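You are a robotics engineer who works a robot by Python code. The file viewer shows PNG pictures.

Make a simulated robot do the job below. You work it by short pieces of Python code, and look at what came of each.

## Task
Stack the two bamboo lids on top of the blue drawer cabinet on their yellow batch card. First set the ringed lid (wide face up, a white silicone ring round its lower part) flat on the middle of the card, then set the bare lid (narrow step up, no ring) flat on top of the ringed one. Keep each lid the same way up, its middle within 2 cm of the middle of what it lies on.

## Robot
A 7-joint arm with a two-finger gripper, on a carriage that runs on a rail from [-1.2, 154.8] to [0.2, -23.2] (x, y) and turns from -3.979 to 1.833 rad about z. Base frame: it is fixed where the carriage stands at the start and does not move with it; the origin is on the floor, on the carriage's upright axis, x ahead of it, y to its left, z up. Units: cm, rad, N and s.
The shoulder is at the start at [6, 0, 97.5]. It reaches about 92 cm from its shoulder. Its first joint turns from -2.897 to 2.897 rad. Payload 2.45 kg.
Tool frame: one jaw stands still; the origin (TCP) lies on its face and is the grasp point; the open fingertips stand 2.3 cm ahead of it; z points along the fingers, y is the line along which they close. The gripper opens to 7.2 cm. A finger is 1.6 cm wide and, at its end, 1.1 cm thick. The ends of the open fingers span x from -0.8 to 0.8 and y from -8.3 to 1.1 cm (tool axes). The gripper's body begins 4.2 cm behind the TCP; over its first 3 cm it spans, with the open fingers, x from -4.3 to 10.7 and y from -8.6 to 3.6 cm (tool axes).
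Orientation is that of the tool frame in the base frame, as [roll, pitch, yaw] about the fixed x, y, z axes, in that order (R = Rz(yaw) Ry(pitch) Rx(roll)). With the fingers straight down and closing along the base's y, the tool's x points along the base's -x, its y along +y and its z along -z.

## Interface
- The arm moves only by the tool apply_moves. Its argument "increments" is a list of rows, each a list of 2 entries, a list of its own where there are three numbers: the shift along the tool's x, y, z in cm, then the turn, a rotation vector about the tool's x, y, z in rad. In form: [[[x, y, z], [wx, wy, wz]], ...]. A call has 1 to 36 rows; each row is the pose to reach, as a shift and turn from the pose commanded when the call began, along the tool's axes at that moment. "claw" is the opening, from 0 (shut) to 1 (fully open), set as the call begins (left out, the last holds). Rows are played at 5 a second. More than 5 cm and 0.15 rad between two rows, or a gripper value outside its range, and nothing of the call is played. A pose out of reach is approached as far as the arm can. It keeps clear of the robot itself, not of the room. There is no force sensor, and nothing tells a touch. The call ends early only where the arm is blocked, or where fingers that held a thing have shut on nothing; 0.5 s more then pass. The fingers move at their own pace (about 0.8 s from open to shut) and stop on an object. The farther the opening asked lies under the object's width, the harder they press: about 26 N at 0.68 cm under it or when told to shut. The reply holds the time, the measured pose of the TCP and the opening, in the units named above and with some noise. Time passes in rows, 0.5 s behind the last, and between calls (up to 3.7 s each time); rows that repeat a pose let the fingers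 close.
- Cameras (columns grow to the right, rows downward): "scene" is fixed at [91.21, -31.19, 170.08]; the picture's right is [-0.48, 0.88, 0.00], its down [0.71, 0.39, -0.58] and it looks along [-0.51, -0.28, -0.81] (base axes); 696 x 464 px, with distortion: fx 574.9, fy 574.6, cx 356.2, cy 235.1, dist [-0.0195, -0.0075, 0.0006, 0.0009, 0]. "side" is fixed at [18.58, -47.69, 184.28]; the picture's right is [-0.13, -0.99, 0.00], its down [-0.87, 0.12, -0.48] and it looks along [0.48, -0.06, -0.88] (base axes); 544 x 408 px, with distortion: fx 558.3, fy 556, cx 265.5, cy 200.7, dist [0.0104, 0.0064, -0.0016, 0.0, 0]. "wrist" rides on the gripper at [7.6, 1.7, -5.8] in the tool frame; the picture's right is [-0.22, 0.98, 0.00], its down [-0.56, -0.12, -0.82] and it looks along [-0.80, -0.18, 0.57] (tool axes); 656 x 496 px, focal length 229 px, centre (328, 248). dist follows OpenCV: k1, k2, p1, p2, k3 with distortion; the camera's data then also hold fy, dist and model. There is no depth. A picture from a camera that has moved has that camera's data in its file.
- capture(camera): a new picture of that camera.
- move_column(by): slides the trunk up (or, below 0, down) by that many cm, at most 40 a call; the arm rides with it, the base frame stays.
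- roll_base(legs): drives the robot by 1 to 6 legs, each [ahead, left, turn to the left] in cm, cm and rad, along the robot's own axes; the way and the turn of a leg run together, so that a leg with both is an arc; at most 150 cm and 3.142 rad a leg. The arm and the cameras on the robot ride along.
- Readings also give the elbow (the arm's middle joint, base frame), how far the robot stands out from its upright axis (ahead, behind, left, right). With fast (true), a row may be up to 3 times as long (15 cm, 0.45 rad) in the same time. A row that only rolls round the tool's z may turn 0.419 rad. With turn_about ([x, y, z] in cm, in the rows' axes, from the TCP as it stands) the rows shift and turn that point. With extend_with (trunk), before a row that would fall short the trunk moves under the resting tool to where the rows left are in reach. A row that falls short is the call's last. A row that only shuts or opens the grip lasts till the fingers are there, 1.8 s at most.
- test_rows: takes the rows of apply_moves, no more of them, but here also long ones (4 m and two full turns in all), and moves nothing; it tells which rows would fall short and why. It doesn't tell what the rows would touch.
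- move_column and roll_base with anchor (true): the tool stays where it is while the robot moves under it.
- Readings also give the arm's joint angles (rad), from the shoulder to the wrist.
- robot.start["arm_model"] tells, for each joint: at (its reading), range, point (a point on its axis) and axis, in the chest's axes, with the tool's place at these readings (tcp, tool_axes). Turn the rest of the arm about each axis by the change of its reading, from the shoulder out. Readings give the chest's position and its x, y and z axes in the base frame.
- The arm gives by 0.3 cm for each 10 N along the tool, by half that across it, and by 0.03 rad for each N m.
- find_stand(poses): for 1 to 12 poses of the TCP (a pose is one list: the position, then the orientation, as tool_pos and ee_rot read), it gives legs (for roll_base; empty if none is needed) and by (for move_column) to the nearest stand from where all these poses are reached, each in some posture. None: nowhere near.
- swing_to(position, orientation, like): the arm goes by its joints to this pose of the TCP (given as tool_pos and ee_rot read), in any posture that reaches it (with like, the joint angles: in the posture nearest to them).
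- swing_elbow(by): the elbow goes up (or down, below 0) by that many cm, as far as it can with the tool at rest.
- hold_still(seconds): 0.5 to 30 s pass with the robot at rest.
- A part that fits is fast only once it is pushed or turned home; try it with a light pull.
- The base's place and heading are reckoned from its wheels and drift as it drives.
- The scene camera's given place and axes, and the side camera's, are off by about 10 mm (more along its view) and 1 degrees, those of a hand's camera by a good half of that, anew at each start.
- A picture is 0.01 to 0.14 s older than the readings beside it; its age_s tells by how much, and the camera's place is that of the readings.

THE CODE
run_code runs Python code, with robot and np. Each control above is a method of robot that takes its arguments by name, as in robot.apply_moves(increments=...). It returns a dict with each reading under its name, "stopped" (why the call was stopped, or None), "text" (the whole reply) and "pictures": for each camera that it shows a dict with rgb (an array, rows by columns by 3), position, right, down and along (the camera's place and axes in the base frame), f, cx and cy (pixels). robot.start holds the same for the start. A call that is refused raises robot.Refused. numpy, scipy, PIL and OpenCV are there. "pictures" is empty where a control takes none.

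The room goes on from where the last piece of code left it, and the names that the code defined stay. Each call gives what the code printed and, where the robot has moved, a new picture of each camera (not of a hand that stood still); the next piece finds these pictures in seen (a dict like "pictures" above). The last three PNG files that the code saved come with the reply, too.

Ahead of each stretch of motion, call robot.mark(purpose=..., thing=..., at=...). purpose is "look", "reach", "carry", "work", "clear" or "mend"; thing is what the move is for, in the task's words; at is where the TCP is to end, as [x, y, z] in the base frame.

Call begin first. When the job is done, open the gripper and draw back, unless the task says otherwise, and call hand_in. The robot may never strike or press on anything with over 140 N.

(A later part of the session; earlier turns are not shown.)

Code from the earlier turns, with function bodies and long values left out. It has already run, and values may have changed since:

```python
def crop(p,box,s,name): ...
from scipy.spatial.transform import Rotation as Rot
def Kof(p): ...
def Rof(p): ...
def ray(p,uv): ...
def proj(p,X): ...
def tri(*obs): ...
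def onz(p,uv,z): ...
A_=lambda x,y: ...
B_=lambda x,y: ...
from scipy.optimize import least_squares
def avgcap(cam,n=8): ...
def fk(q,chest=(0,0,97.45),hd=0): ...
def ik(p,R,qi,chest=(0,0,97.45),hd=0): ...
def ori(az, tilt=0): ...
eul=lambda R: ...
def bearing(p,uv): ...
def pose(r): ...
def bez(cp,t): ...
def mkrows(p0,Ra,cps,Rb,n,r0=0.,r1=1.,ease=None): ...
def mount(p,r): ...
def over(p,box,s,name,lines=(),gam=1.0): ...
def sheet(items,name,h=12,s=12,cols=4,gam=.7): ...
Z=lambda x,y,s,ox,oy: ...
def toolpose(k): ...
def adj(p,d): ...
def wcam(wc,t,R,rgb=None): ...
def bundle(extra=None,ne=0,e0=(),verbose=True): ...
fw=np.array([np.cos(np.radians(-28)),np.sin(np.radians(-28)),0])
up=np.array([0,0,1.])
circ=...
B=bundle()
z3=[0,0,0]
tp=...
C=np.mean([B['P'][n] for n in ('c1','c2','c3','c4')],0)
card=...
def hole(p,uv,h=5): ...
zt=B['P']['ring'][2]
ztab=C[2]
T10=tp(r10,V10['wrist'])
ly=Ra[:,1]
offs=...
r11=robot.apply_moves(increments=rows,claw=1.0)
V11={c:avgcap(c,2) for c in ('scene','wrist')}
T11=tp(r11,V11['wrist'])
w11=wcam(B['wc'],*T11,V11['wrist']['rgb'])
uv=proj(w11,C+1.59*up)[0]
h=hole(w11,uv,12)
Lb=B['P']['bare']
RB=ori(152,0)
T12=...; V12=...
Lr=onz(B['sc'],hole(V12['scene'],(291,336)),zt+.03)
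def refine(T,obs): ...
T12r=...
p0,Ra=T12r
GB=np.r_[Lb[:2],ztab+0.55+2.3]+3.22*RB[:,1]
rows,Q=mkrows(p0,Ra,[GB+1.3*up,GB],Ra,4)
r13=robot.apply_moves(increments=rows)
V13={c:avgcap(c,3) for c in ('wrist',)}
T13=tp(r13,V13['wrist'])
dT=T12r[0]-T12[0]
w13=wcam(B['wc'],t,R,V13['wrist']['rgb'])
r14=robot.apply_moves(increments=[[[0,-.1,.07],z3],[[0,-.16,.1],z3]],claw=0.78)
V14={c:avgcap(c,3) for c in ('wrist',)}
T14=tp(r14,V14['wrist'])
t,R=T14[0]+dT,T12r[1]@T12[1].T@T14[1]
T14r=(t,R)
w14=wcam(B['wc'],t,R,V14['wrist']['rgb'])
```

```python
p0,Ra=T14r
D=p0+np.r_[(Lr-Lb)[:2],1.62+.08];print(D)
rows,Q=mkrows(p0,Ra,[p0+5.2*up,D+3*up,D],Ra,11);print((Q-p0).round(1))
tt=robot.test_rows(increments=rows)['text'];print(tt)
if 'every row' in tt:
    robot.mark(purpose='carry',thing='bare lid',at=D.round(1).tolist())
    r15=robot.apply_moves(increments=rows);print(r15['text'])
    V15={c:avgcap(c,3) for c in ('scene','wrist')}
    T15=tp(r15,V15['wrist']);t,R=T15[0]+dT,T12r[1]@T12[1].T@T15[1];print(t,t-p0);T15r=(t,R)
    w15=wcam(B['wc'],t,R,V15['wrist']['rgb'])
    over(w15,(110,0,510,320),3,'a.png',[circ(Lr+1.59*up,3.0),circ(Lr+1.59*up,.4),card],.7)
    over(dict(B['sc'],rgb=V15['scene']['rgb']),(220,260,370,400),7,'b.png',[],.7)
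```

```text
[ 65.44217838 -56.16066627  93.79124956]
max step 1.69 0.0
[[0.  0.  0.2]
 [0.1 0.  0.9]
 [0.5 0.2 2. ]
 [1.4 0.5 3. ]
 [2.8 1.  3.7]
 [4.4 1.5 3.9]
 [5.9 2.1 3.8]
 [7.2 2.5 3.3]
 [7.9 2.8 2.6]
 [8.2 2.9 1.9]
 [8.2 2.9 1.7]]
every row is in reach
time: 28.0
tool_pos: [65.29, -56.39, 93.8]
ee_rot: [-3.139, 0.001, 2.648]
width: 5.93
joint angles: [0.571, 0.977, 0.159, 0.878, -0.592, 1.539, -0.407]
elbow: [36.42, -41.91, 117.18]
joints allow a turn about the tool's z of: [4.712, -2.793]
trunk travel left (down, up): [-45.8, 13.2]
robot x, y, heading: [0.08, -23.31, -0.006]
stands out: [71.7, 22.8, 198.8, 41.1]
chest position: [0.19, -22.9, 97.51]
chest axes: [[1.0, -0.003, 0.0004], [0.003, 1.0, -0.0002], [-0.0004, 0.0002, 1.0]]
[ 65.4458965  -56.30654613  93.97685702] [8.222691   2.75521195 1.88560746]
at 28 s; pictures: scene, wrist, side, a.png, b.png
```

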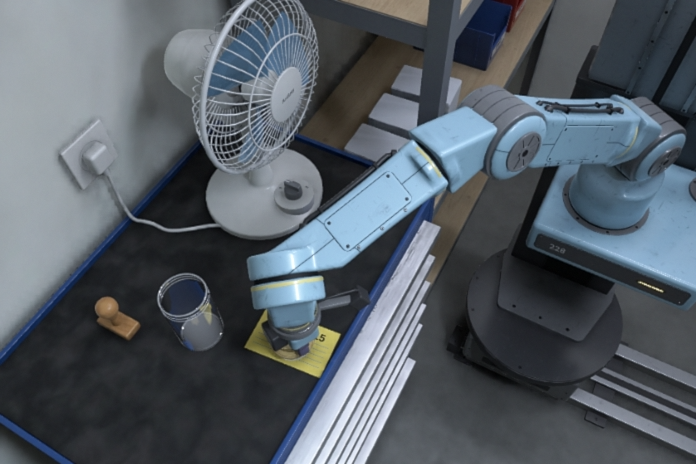

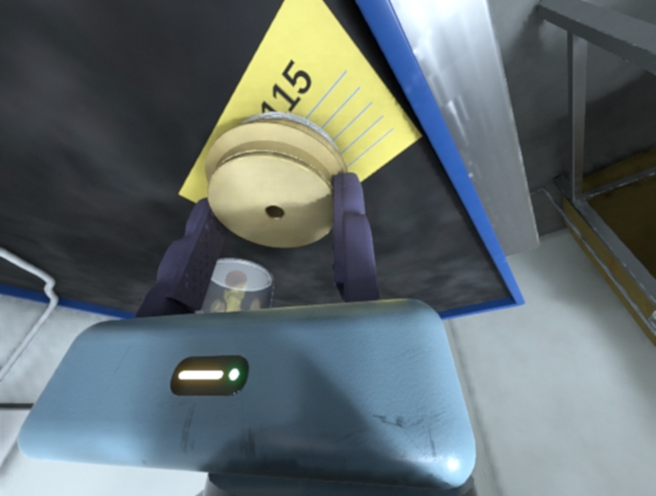

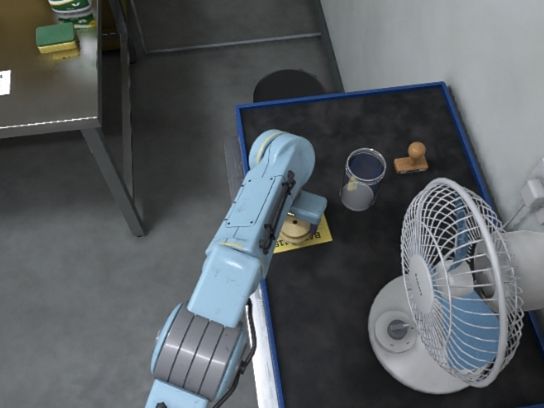

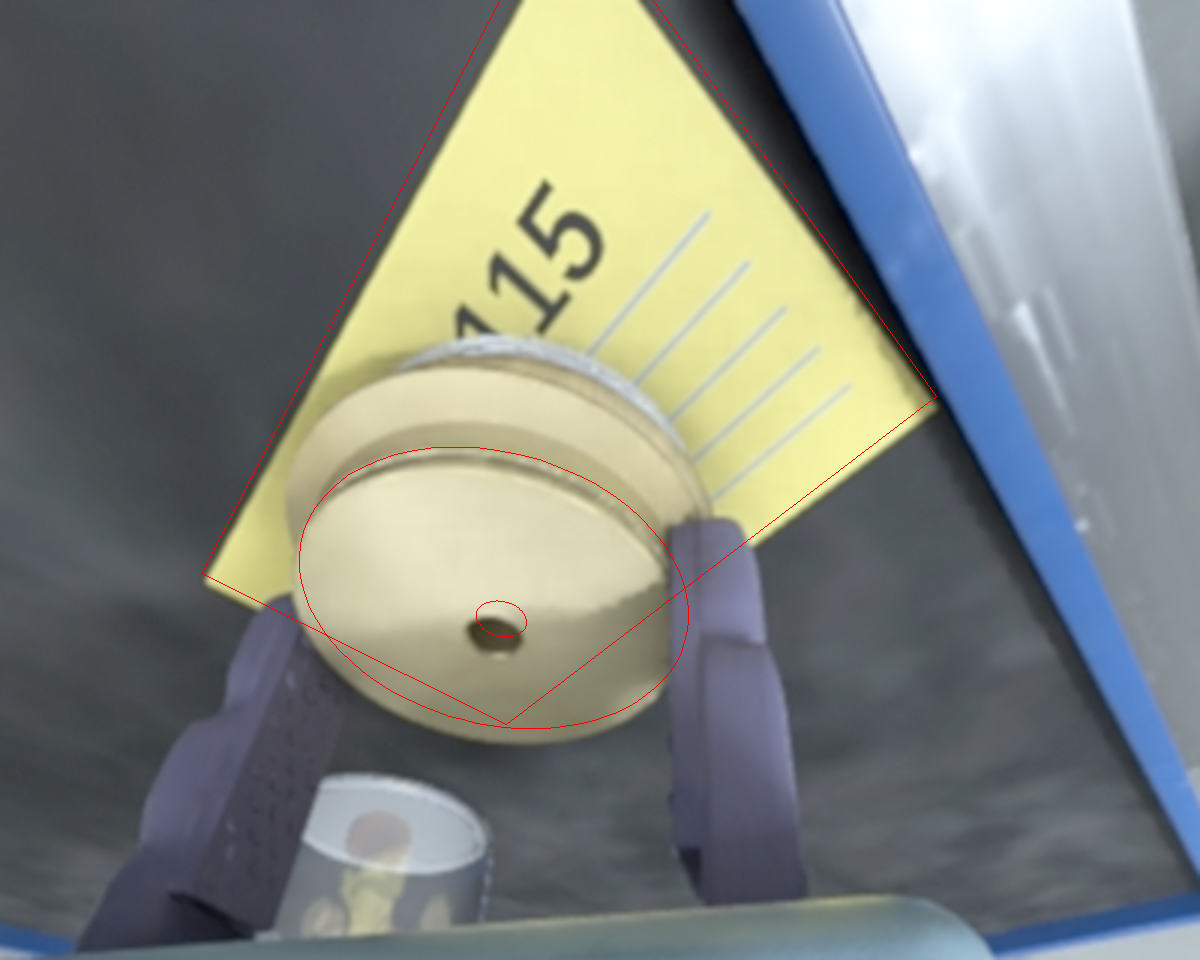

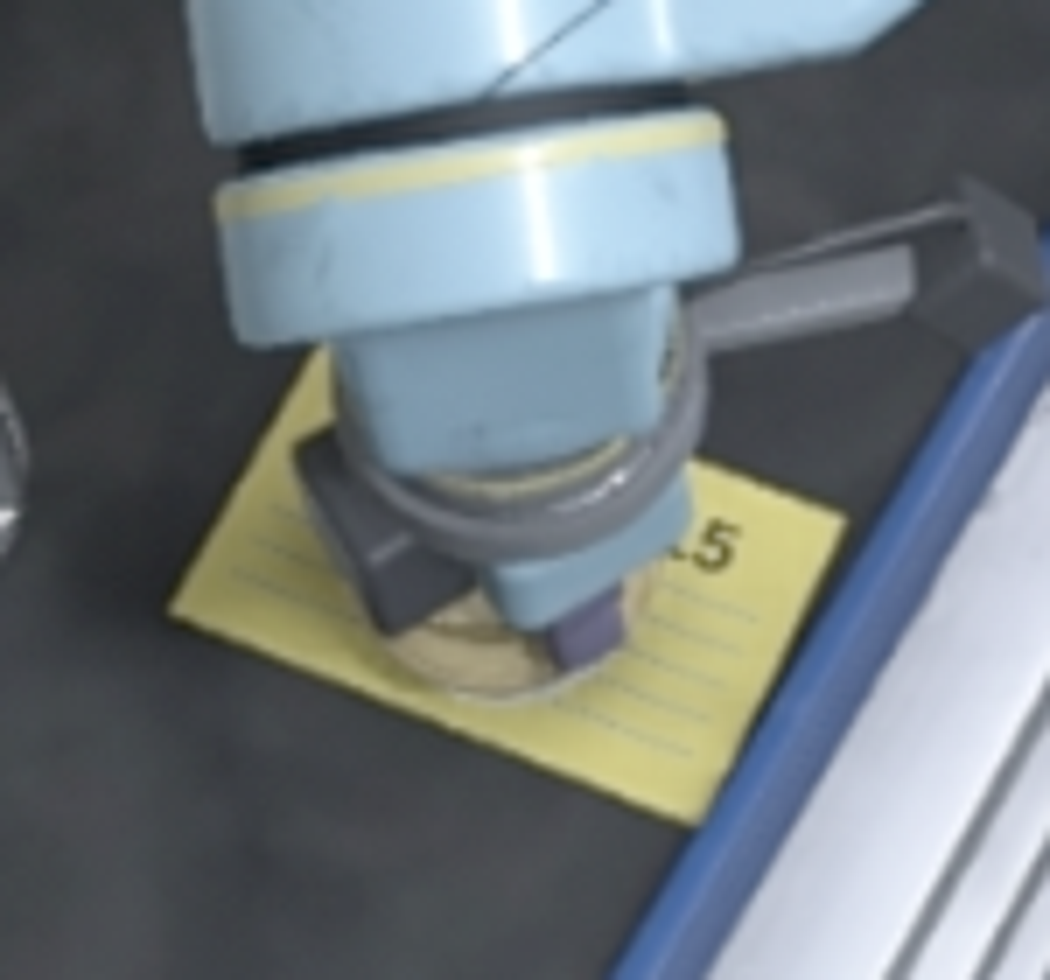

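```python
def inter(a,b,c,d):
    h=lambda p:np.r_[p,1.];x=np.cross(np.cross(h(a),h(b)),np.cross(h(c),h(d)));return x[:2]/x[2]
c2px=inter((203,584),(523,0),(940,408),(640,0))
T15r=refine(T15r,[(B['P']['c1'],Z(203,584,3,110,0)),(B['P']['c3'],Z(940,408,3,110,0)),(B['P']['c2'],Z(*c2px,3,110,0)),(B['P']['kf'],(524.5,303))])
t,R=T15r;held=t+R@(T14r[1].T@(Lb-T14r[0]));err=Lr+1.59*up-held;print(held,err)
d=np.r_[np.clip(err[:2],-.4,.4),np.clip(err[2],-.4,-.15)-.08];print(d)
r16=robot.apply_moves(increments=[[(R.T@d*.7).tolist(),z3],[(R.T@d).tolist(),z3]]);print(r16['text'])
V16={c:avgcap(c,3) for c in ('side','wrist')}
T16=tp(r16,V16['wrist']);print(T16[0]-T15[0])
w16=wcam(B['wc'],T15r[0]+T16[0]-T15[0],R,V16['wrist']['rgb'])
over(w16,(160,70,440,280),5,'a.png',[circ(Lr+1.59*up,.4),card],.9)
crop(V16['side'],(255,195,345,265),10,'b.png')
```

```text
[-0.178  0.049 -0.132  0.002  0.002 -0.003] [ 2.5  0.9 -0.5  1.5 -0.5 -1.4 -1.5 -0.  -0.7  0.2 -0.5  0.4  0.6 -0.7]
[ 63.84287587 -58.98003955  92.39410273] [ 0.19153793  0.09087616 -0.14156322]
[ 0.19153793  0.09087616 -0.23      ]
time: 28.8
tool_pos: [65.39, -56.21, 93.85]
ee_rot: [-3.132, 0.004, 2.649]
width: 5.93
joint angles: [0.565, 0.981, 0.155, 0.871, -0.595, 1.541, -0.403]
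elbow: [36.68, -41.72, 117.01]
joints allow a turn about the tool's z of: [4.712, -2.793]
trunk travel left (down, up): [-45.8, 13.2]
robot x, y, heading: [0.08, -23.31, -0.006]
stands out: [71.9, 22.8, 198.8, 41.0]
chest position: [0.03, -22.97, 97.48]
chest axes: [[1.0, -0.0031, 0.0009], [0.0031, 1.0, -0.0003], [-0.0009, 0.0003, 1.0]]
[ 0.09525588  0.15769465 -0.04398442]
at 29 s; pictures: scene, wrist, side, a.png, b.png
```

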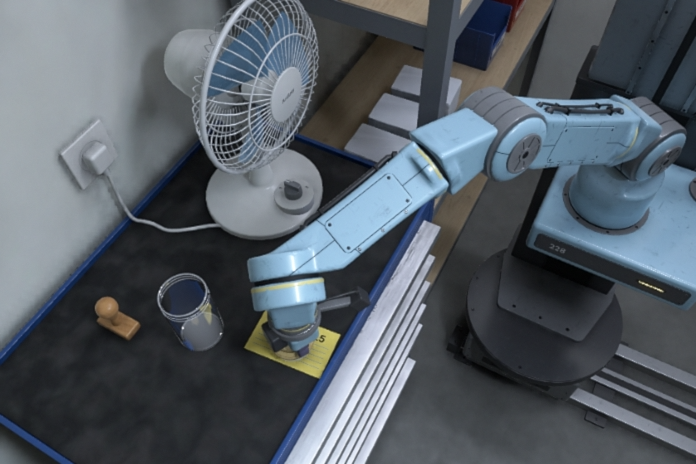

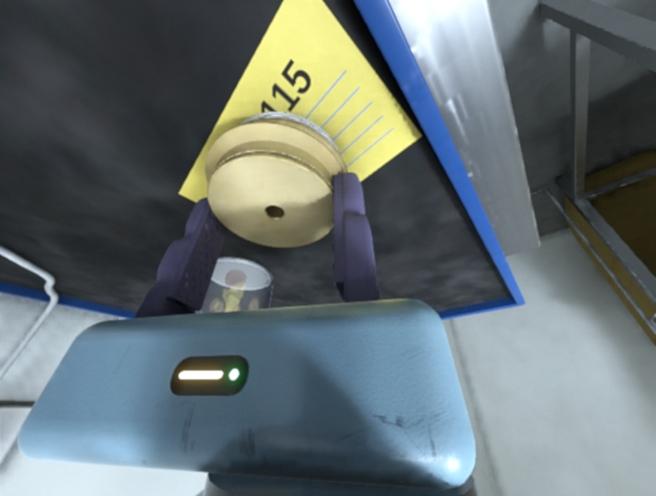

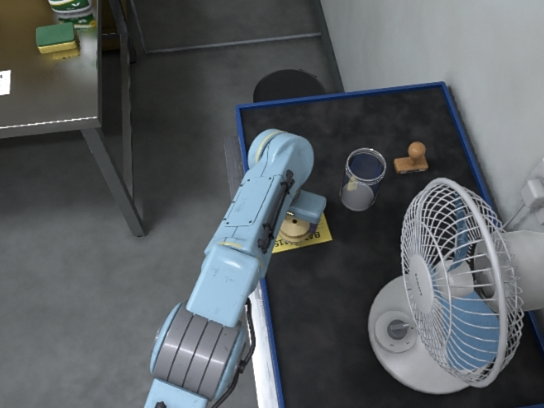

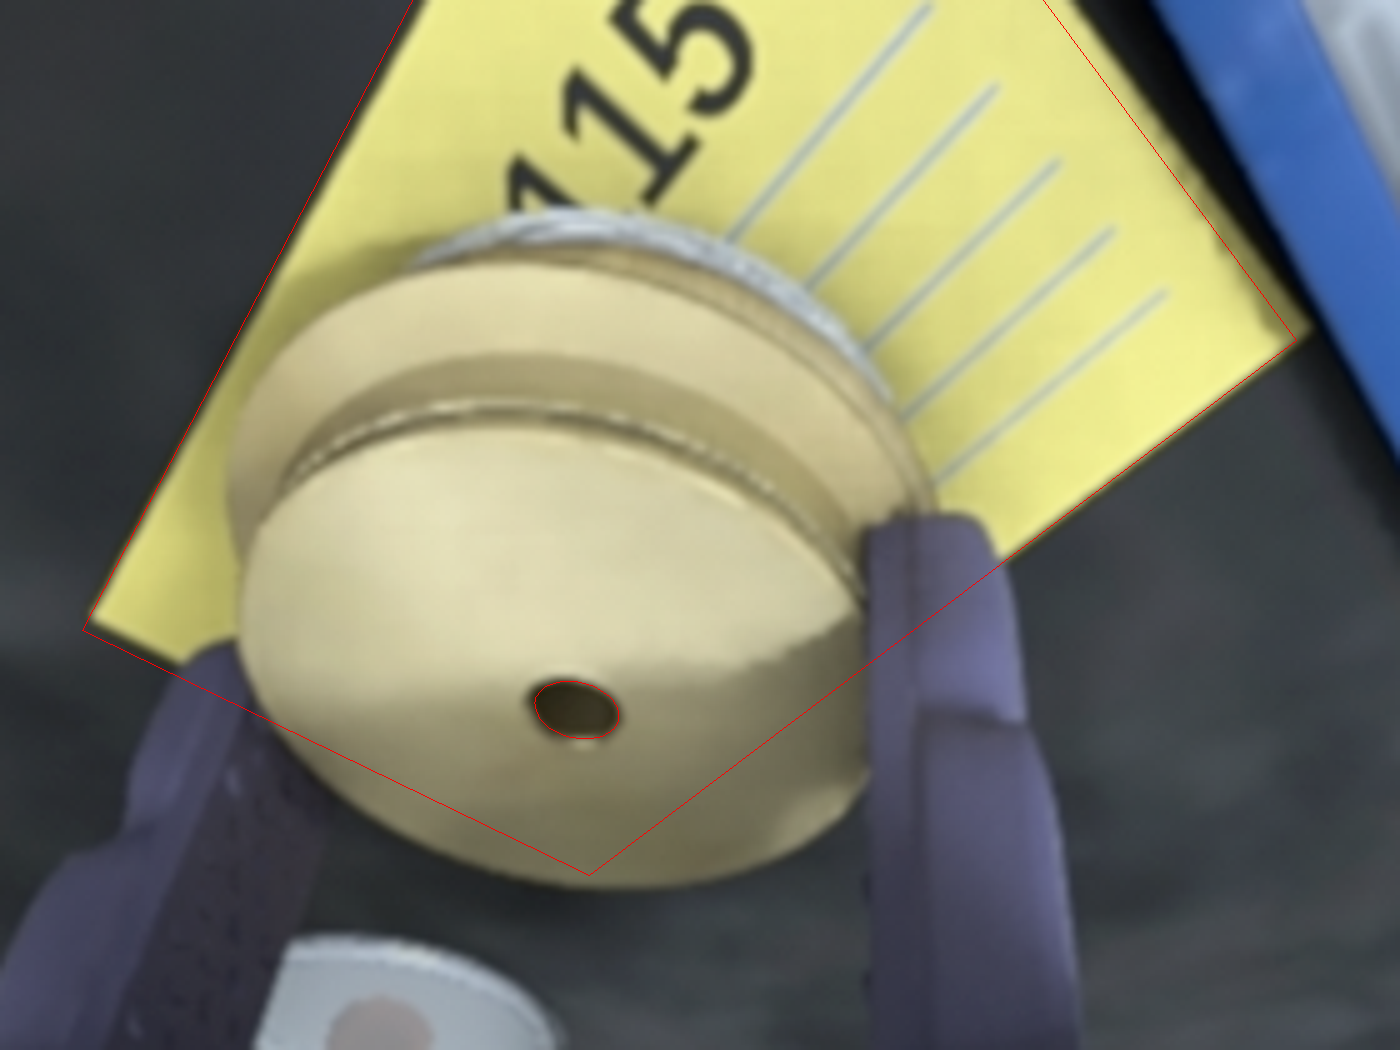

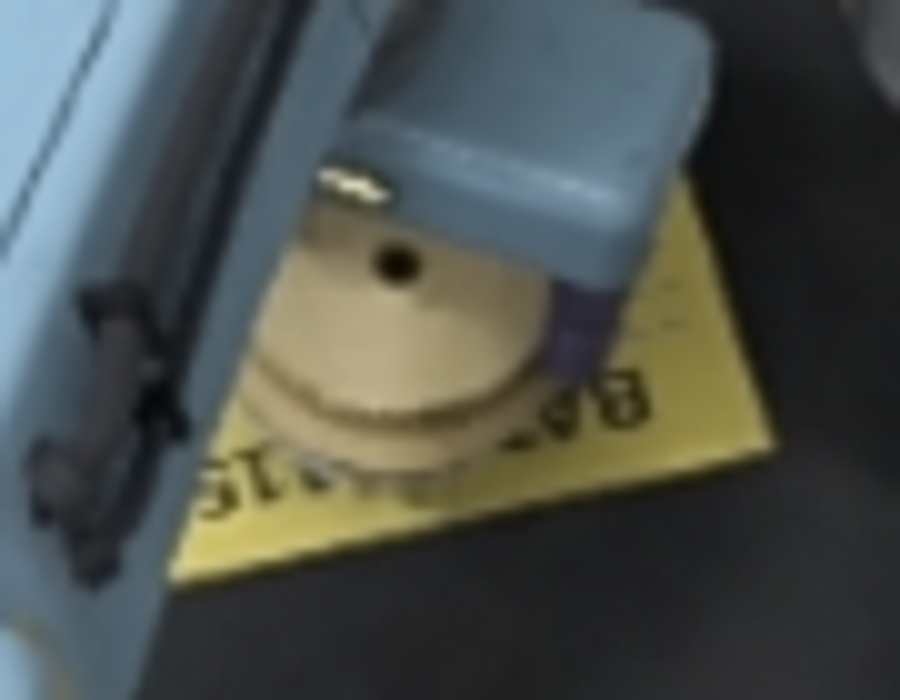

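```python
p0,Ra=T16;ly=Ra[:,1]
a=p0+.3*ly+.35*up;E=np.array([55,-43,107.])
_,Q=mkrows(a,Ra,[a+.2*ly+6*up,a+11*up+(E-a)*[.4,.4,0],E],Ra,10)
Q=np.r_[[p0+.05*up,p0+.08*ly+.2*up,a],Q];print((Q-p0).round(1))
rows=[[(Ra.T@(q-p0)).tolist(),z3] for q in Q]
tt=robot.test_rows(increments=rows)['text'];print(tt)
if 'every row' in tt:
    robot.mark(purpose='clear',thing='bare lid',at=E.tolist())
    r17=robot.apply_moves(increments=rows,claw=1.0);print(r17['text'])
    V17={c:avgcap(c,4) for c in ('scene','side','wrist')}
    top=Lr+1.59*up
    X,e=tri((B['sc'],hole(V17['scene'],proj(B['sc'],top)[0],6)),(B['sd'],hole(V17['side'],proj(B['sd'],top)[0],5)))
    print('top hole',X,e,'from ringed',X-Lr,'from card',X-C)
    over(dict(B['sc'],rgb=V17['scene']['rgb']),(230,285,355,390),8,'a.png',[card],.9)
    over(dict(B['sd'],rgb=V17['side']['rgb']),(245,190,345,270),10,'b.png',[card],.9)
    w17=wcam(B['wc'],*tp(r17,V17['wrist']),V17['wrist']['rgb']);u,v=proj(w17,Lr)[0].astype(int)
    over(w17,(u-70,v-50,u+70,v+50),7,'c.png',[],.9)
```

```text
max step 3.52 0.0
[[  0.    0.    0. ]
 [  0.    0.1   0.2]
 [  0.1   0.3   0.3]
 [  0.1   0.3   0.9]
 [ -0.    0.5   2.5]
 [ -0.6   1.4   4.8]
 [ -1.9   2.9   7.2]
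 [ -3.7   5.1   9.4]
 [ -5.6   7.5  11. ]
 [ -7.5   9.8  12.2]
 [ -9.   11.7  12.9]
 [-10.   12.9  13.2]
 [-10.4  13.3  13.3]]
every row is in reach
time: 32.2
tool_pos: [55.15, -43.07, 106.67]
ee_rot: [-3.139, -0.001, 2.65]
width: 7.2
joint angles: [0.529, 0.461, 0.213, 1.466, -0.522, 1.456, -0.232]
elbow: [25.11, -33.03, 132.23]
joints allow a turn about the tool's z of: [5.061, -3.142]
trunk travel left (down, up): [-45.8, 13.2]
robot x, y, heading: [0.08, -23.31, -0.006]
stands out: [61.5, 22.8, 198.8, 28.0]
chest position: [0.22, -22.89, 97.5]
chest axes: [[1.0, -0.003, 0.0], [0.003, 1.0, 0.0], [0.0, 0.0, 1.0]]
top hole [ 64.03535421 -58.89494778  92.44105427] [np.float64(0.004231620340315441), np.float64(0.004231620340309072)] from ringed [ 9.40407211e-04 -5.78439640e-03  1.77851476e+00] from card [0.02463809 0.05949865 3.39632346]
at 32 s; pictures: scene, wrist, side, a.png, b.png, c.png
```

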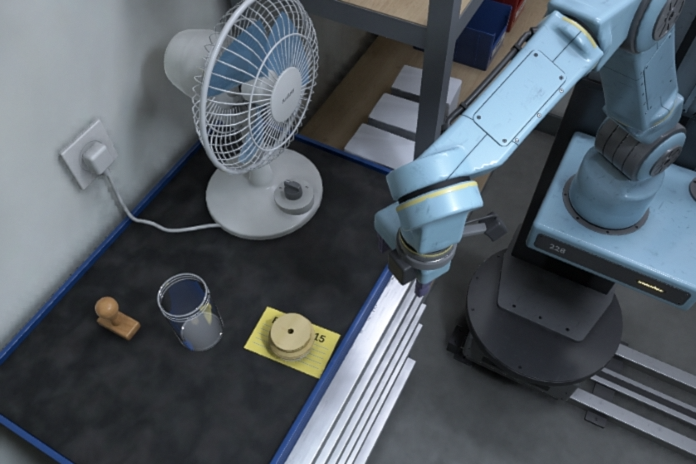

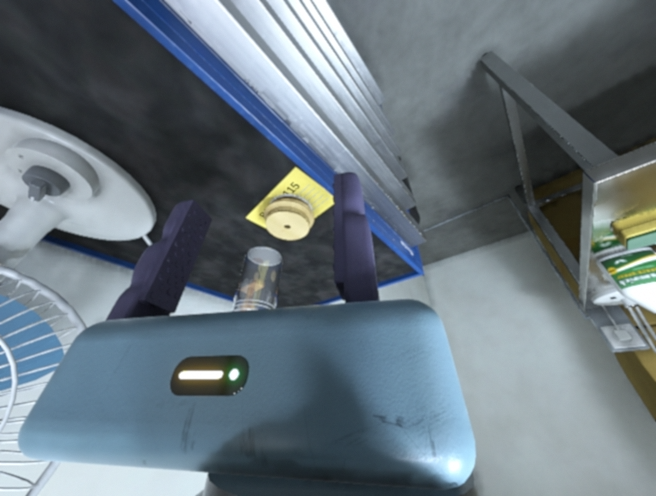

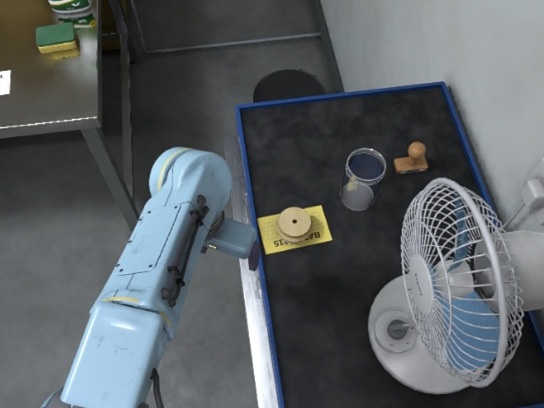

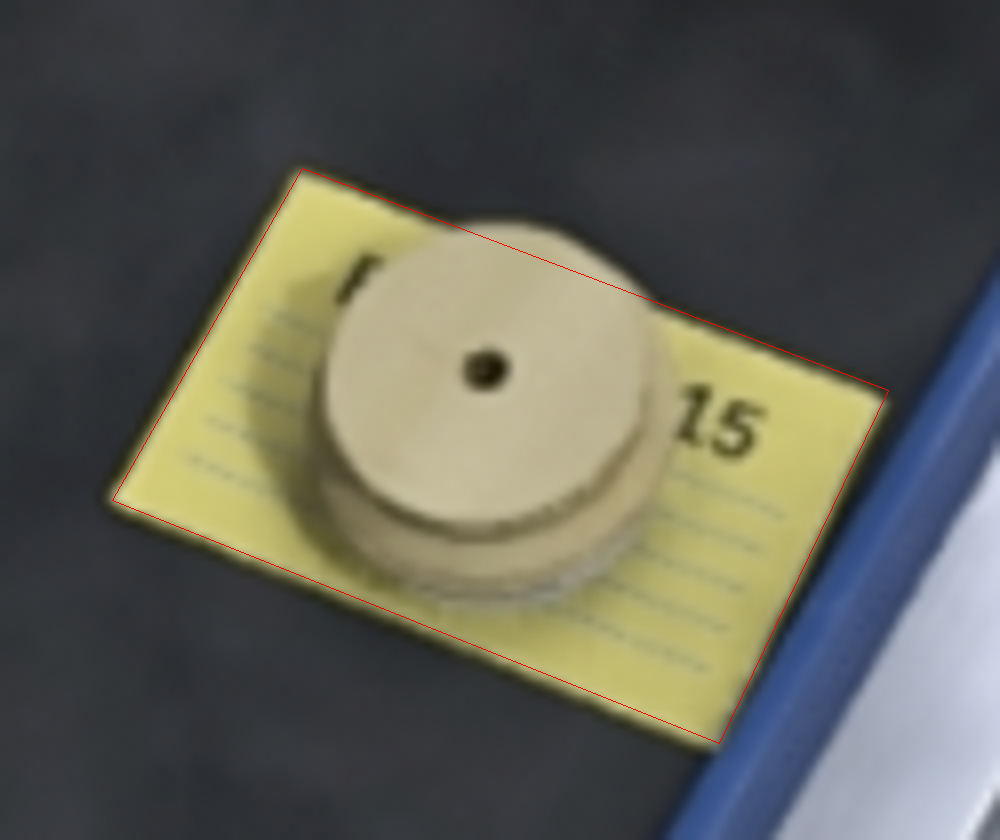

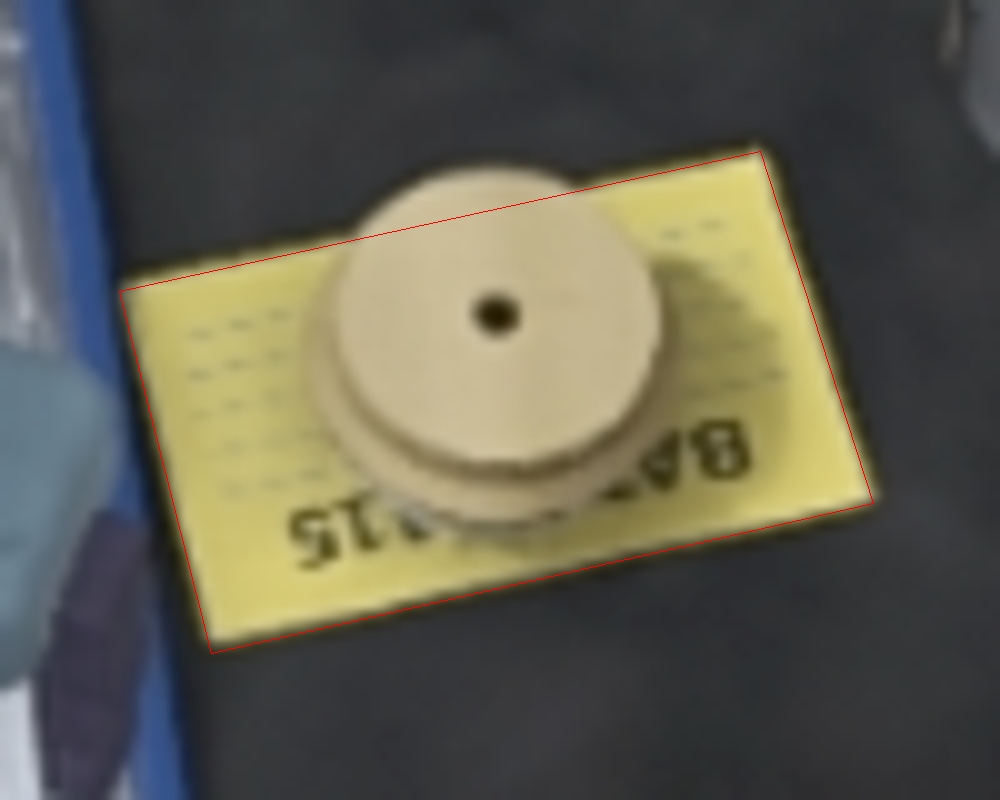

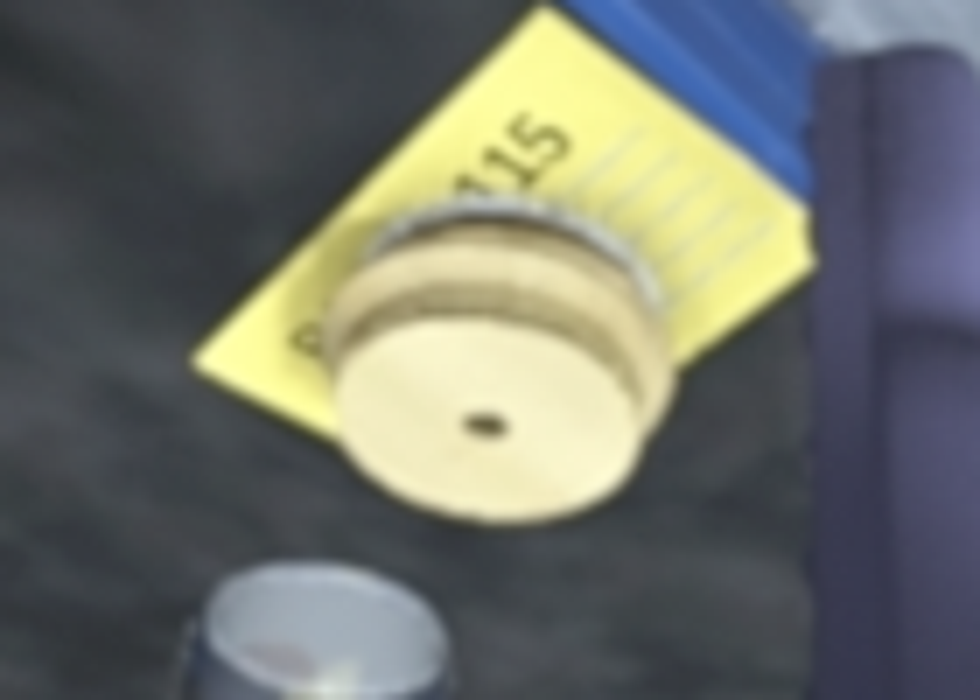

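Request:
hand_in()

```text
Handed in.
```

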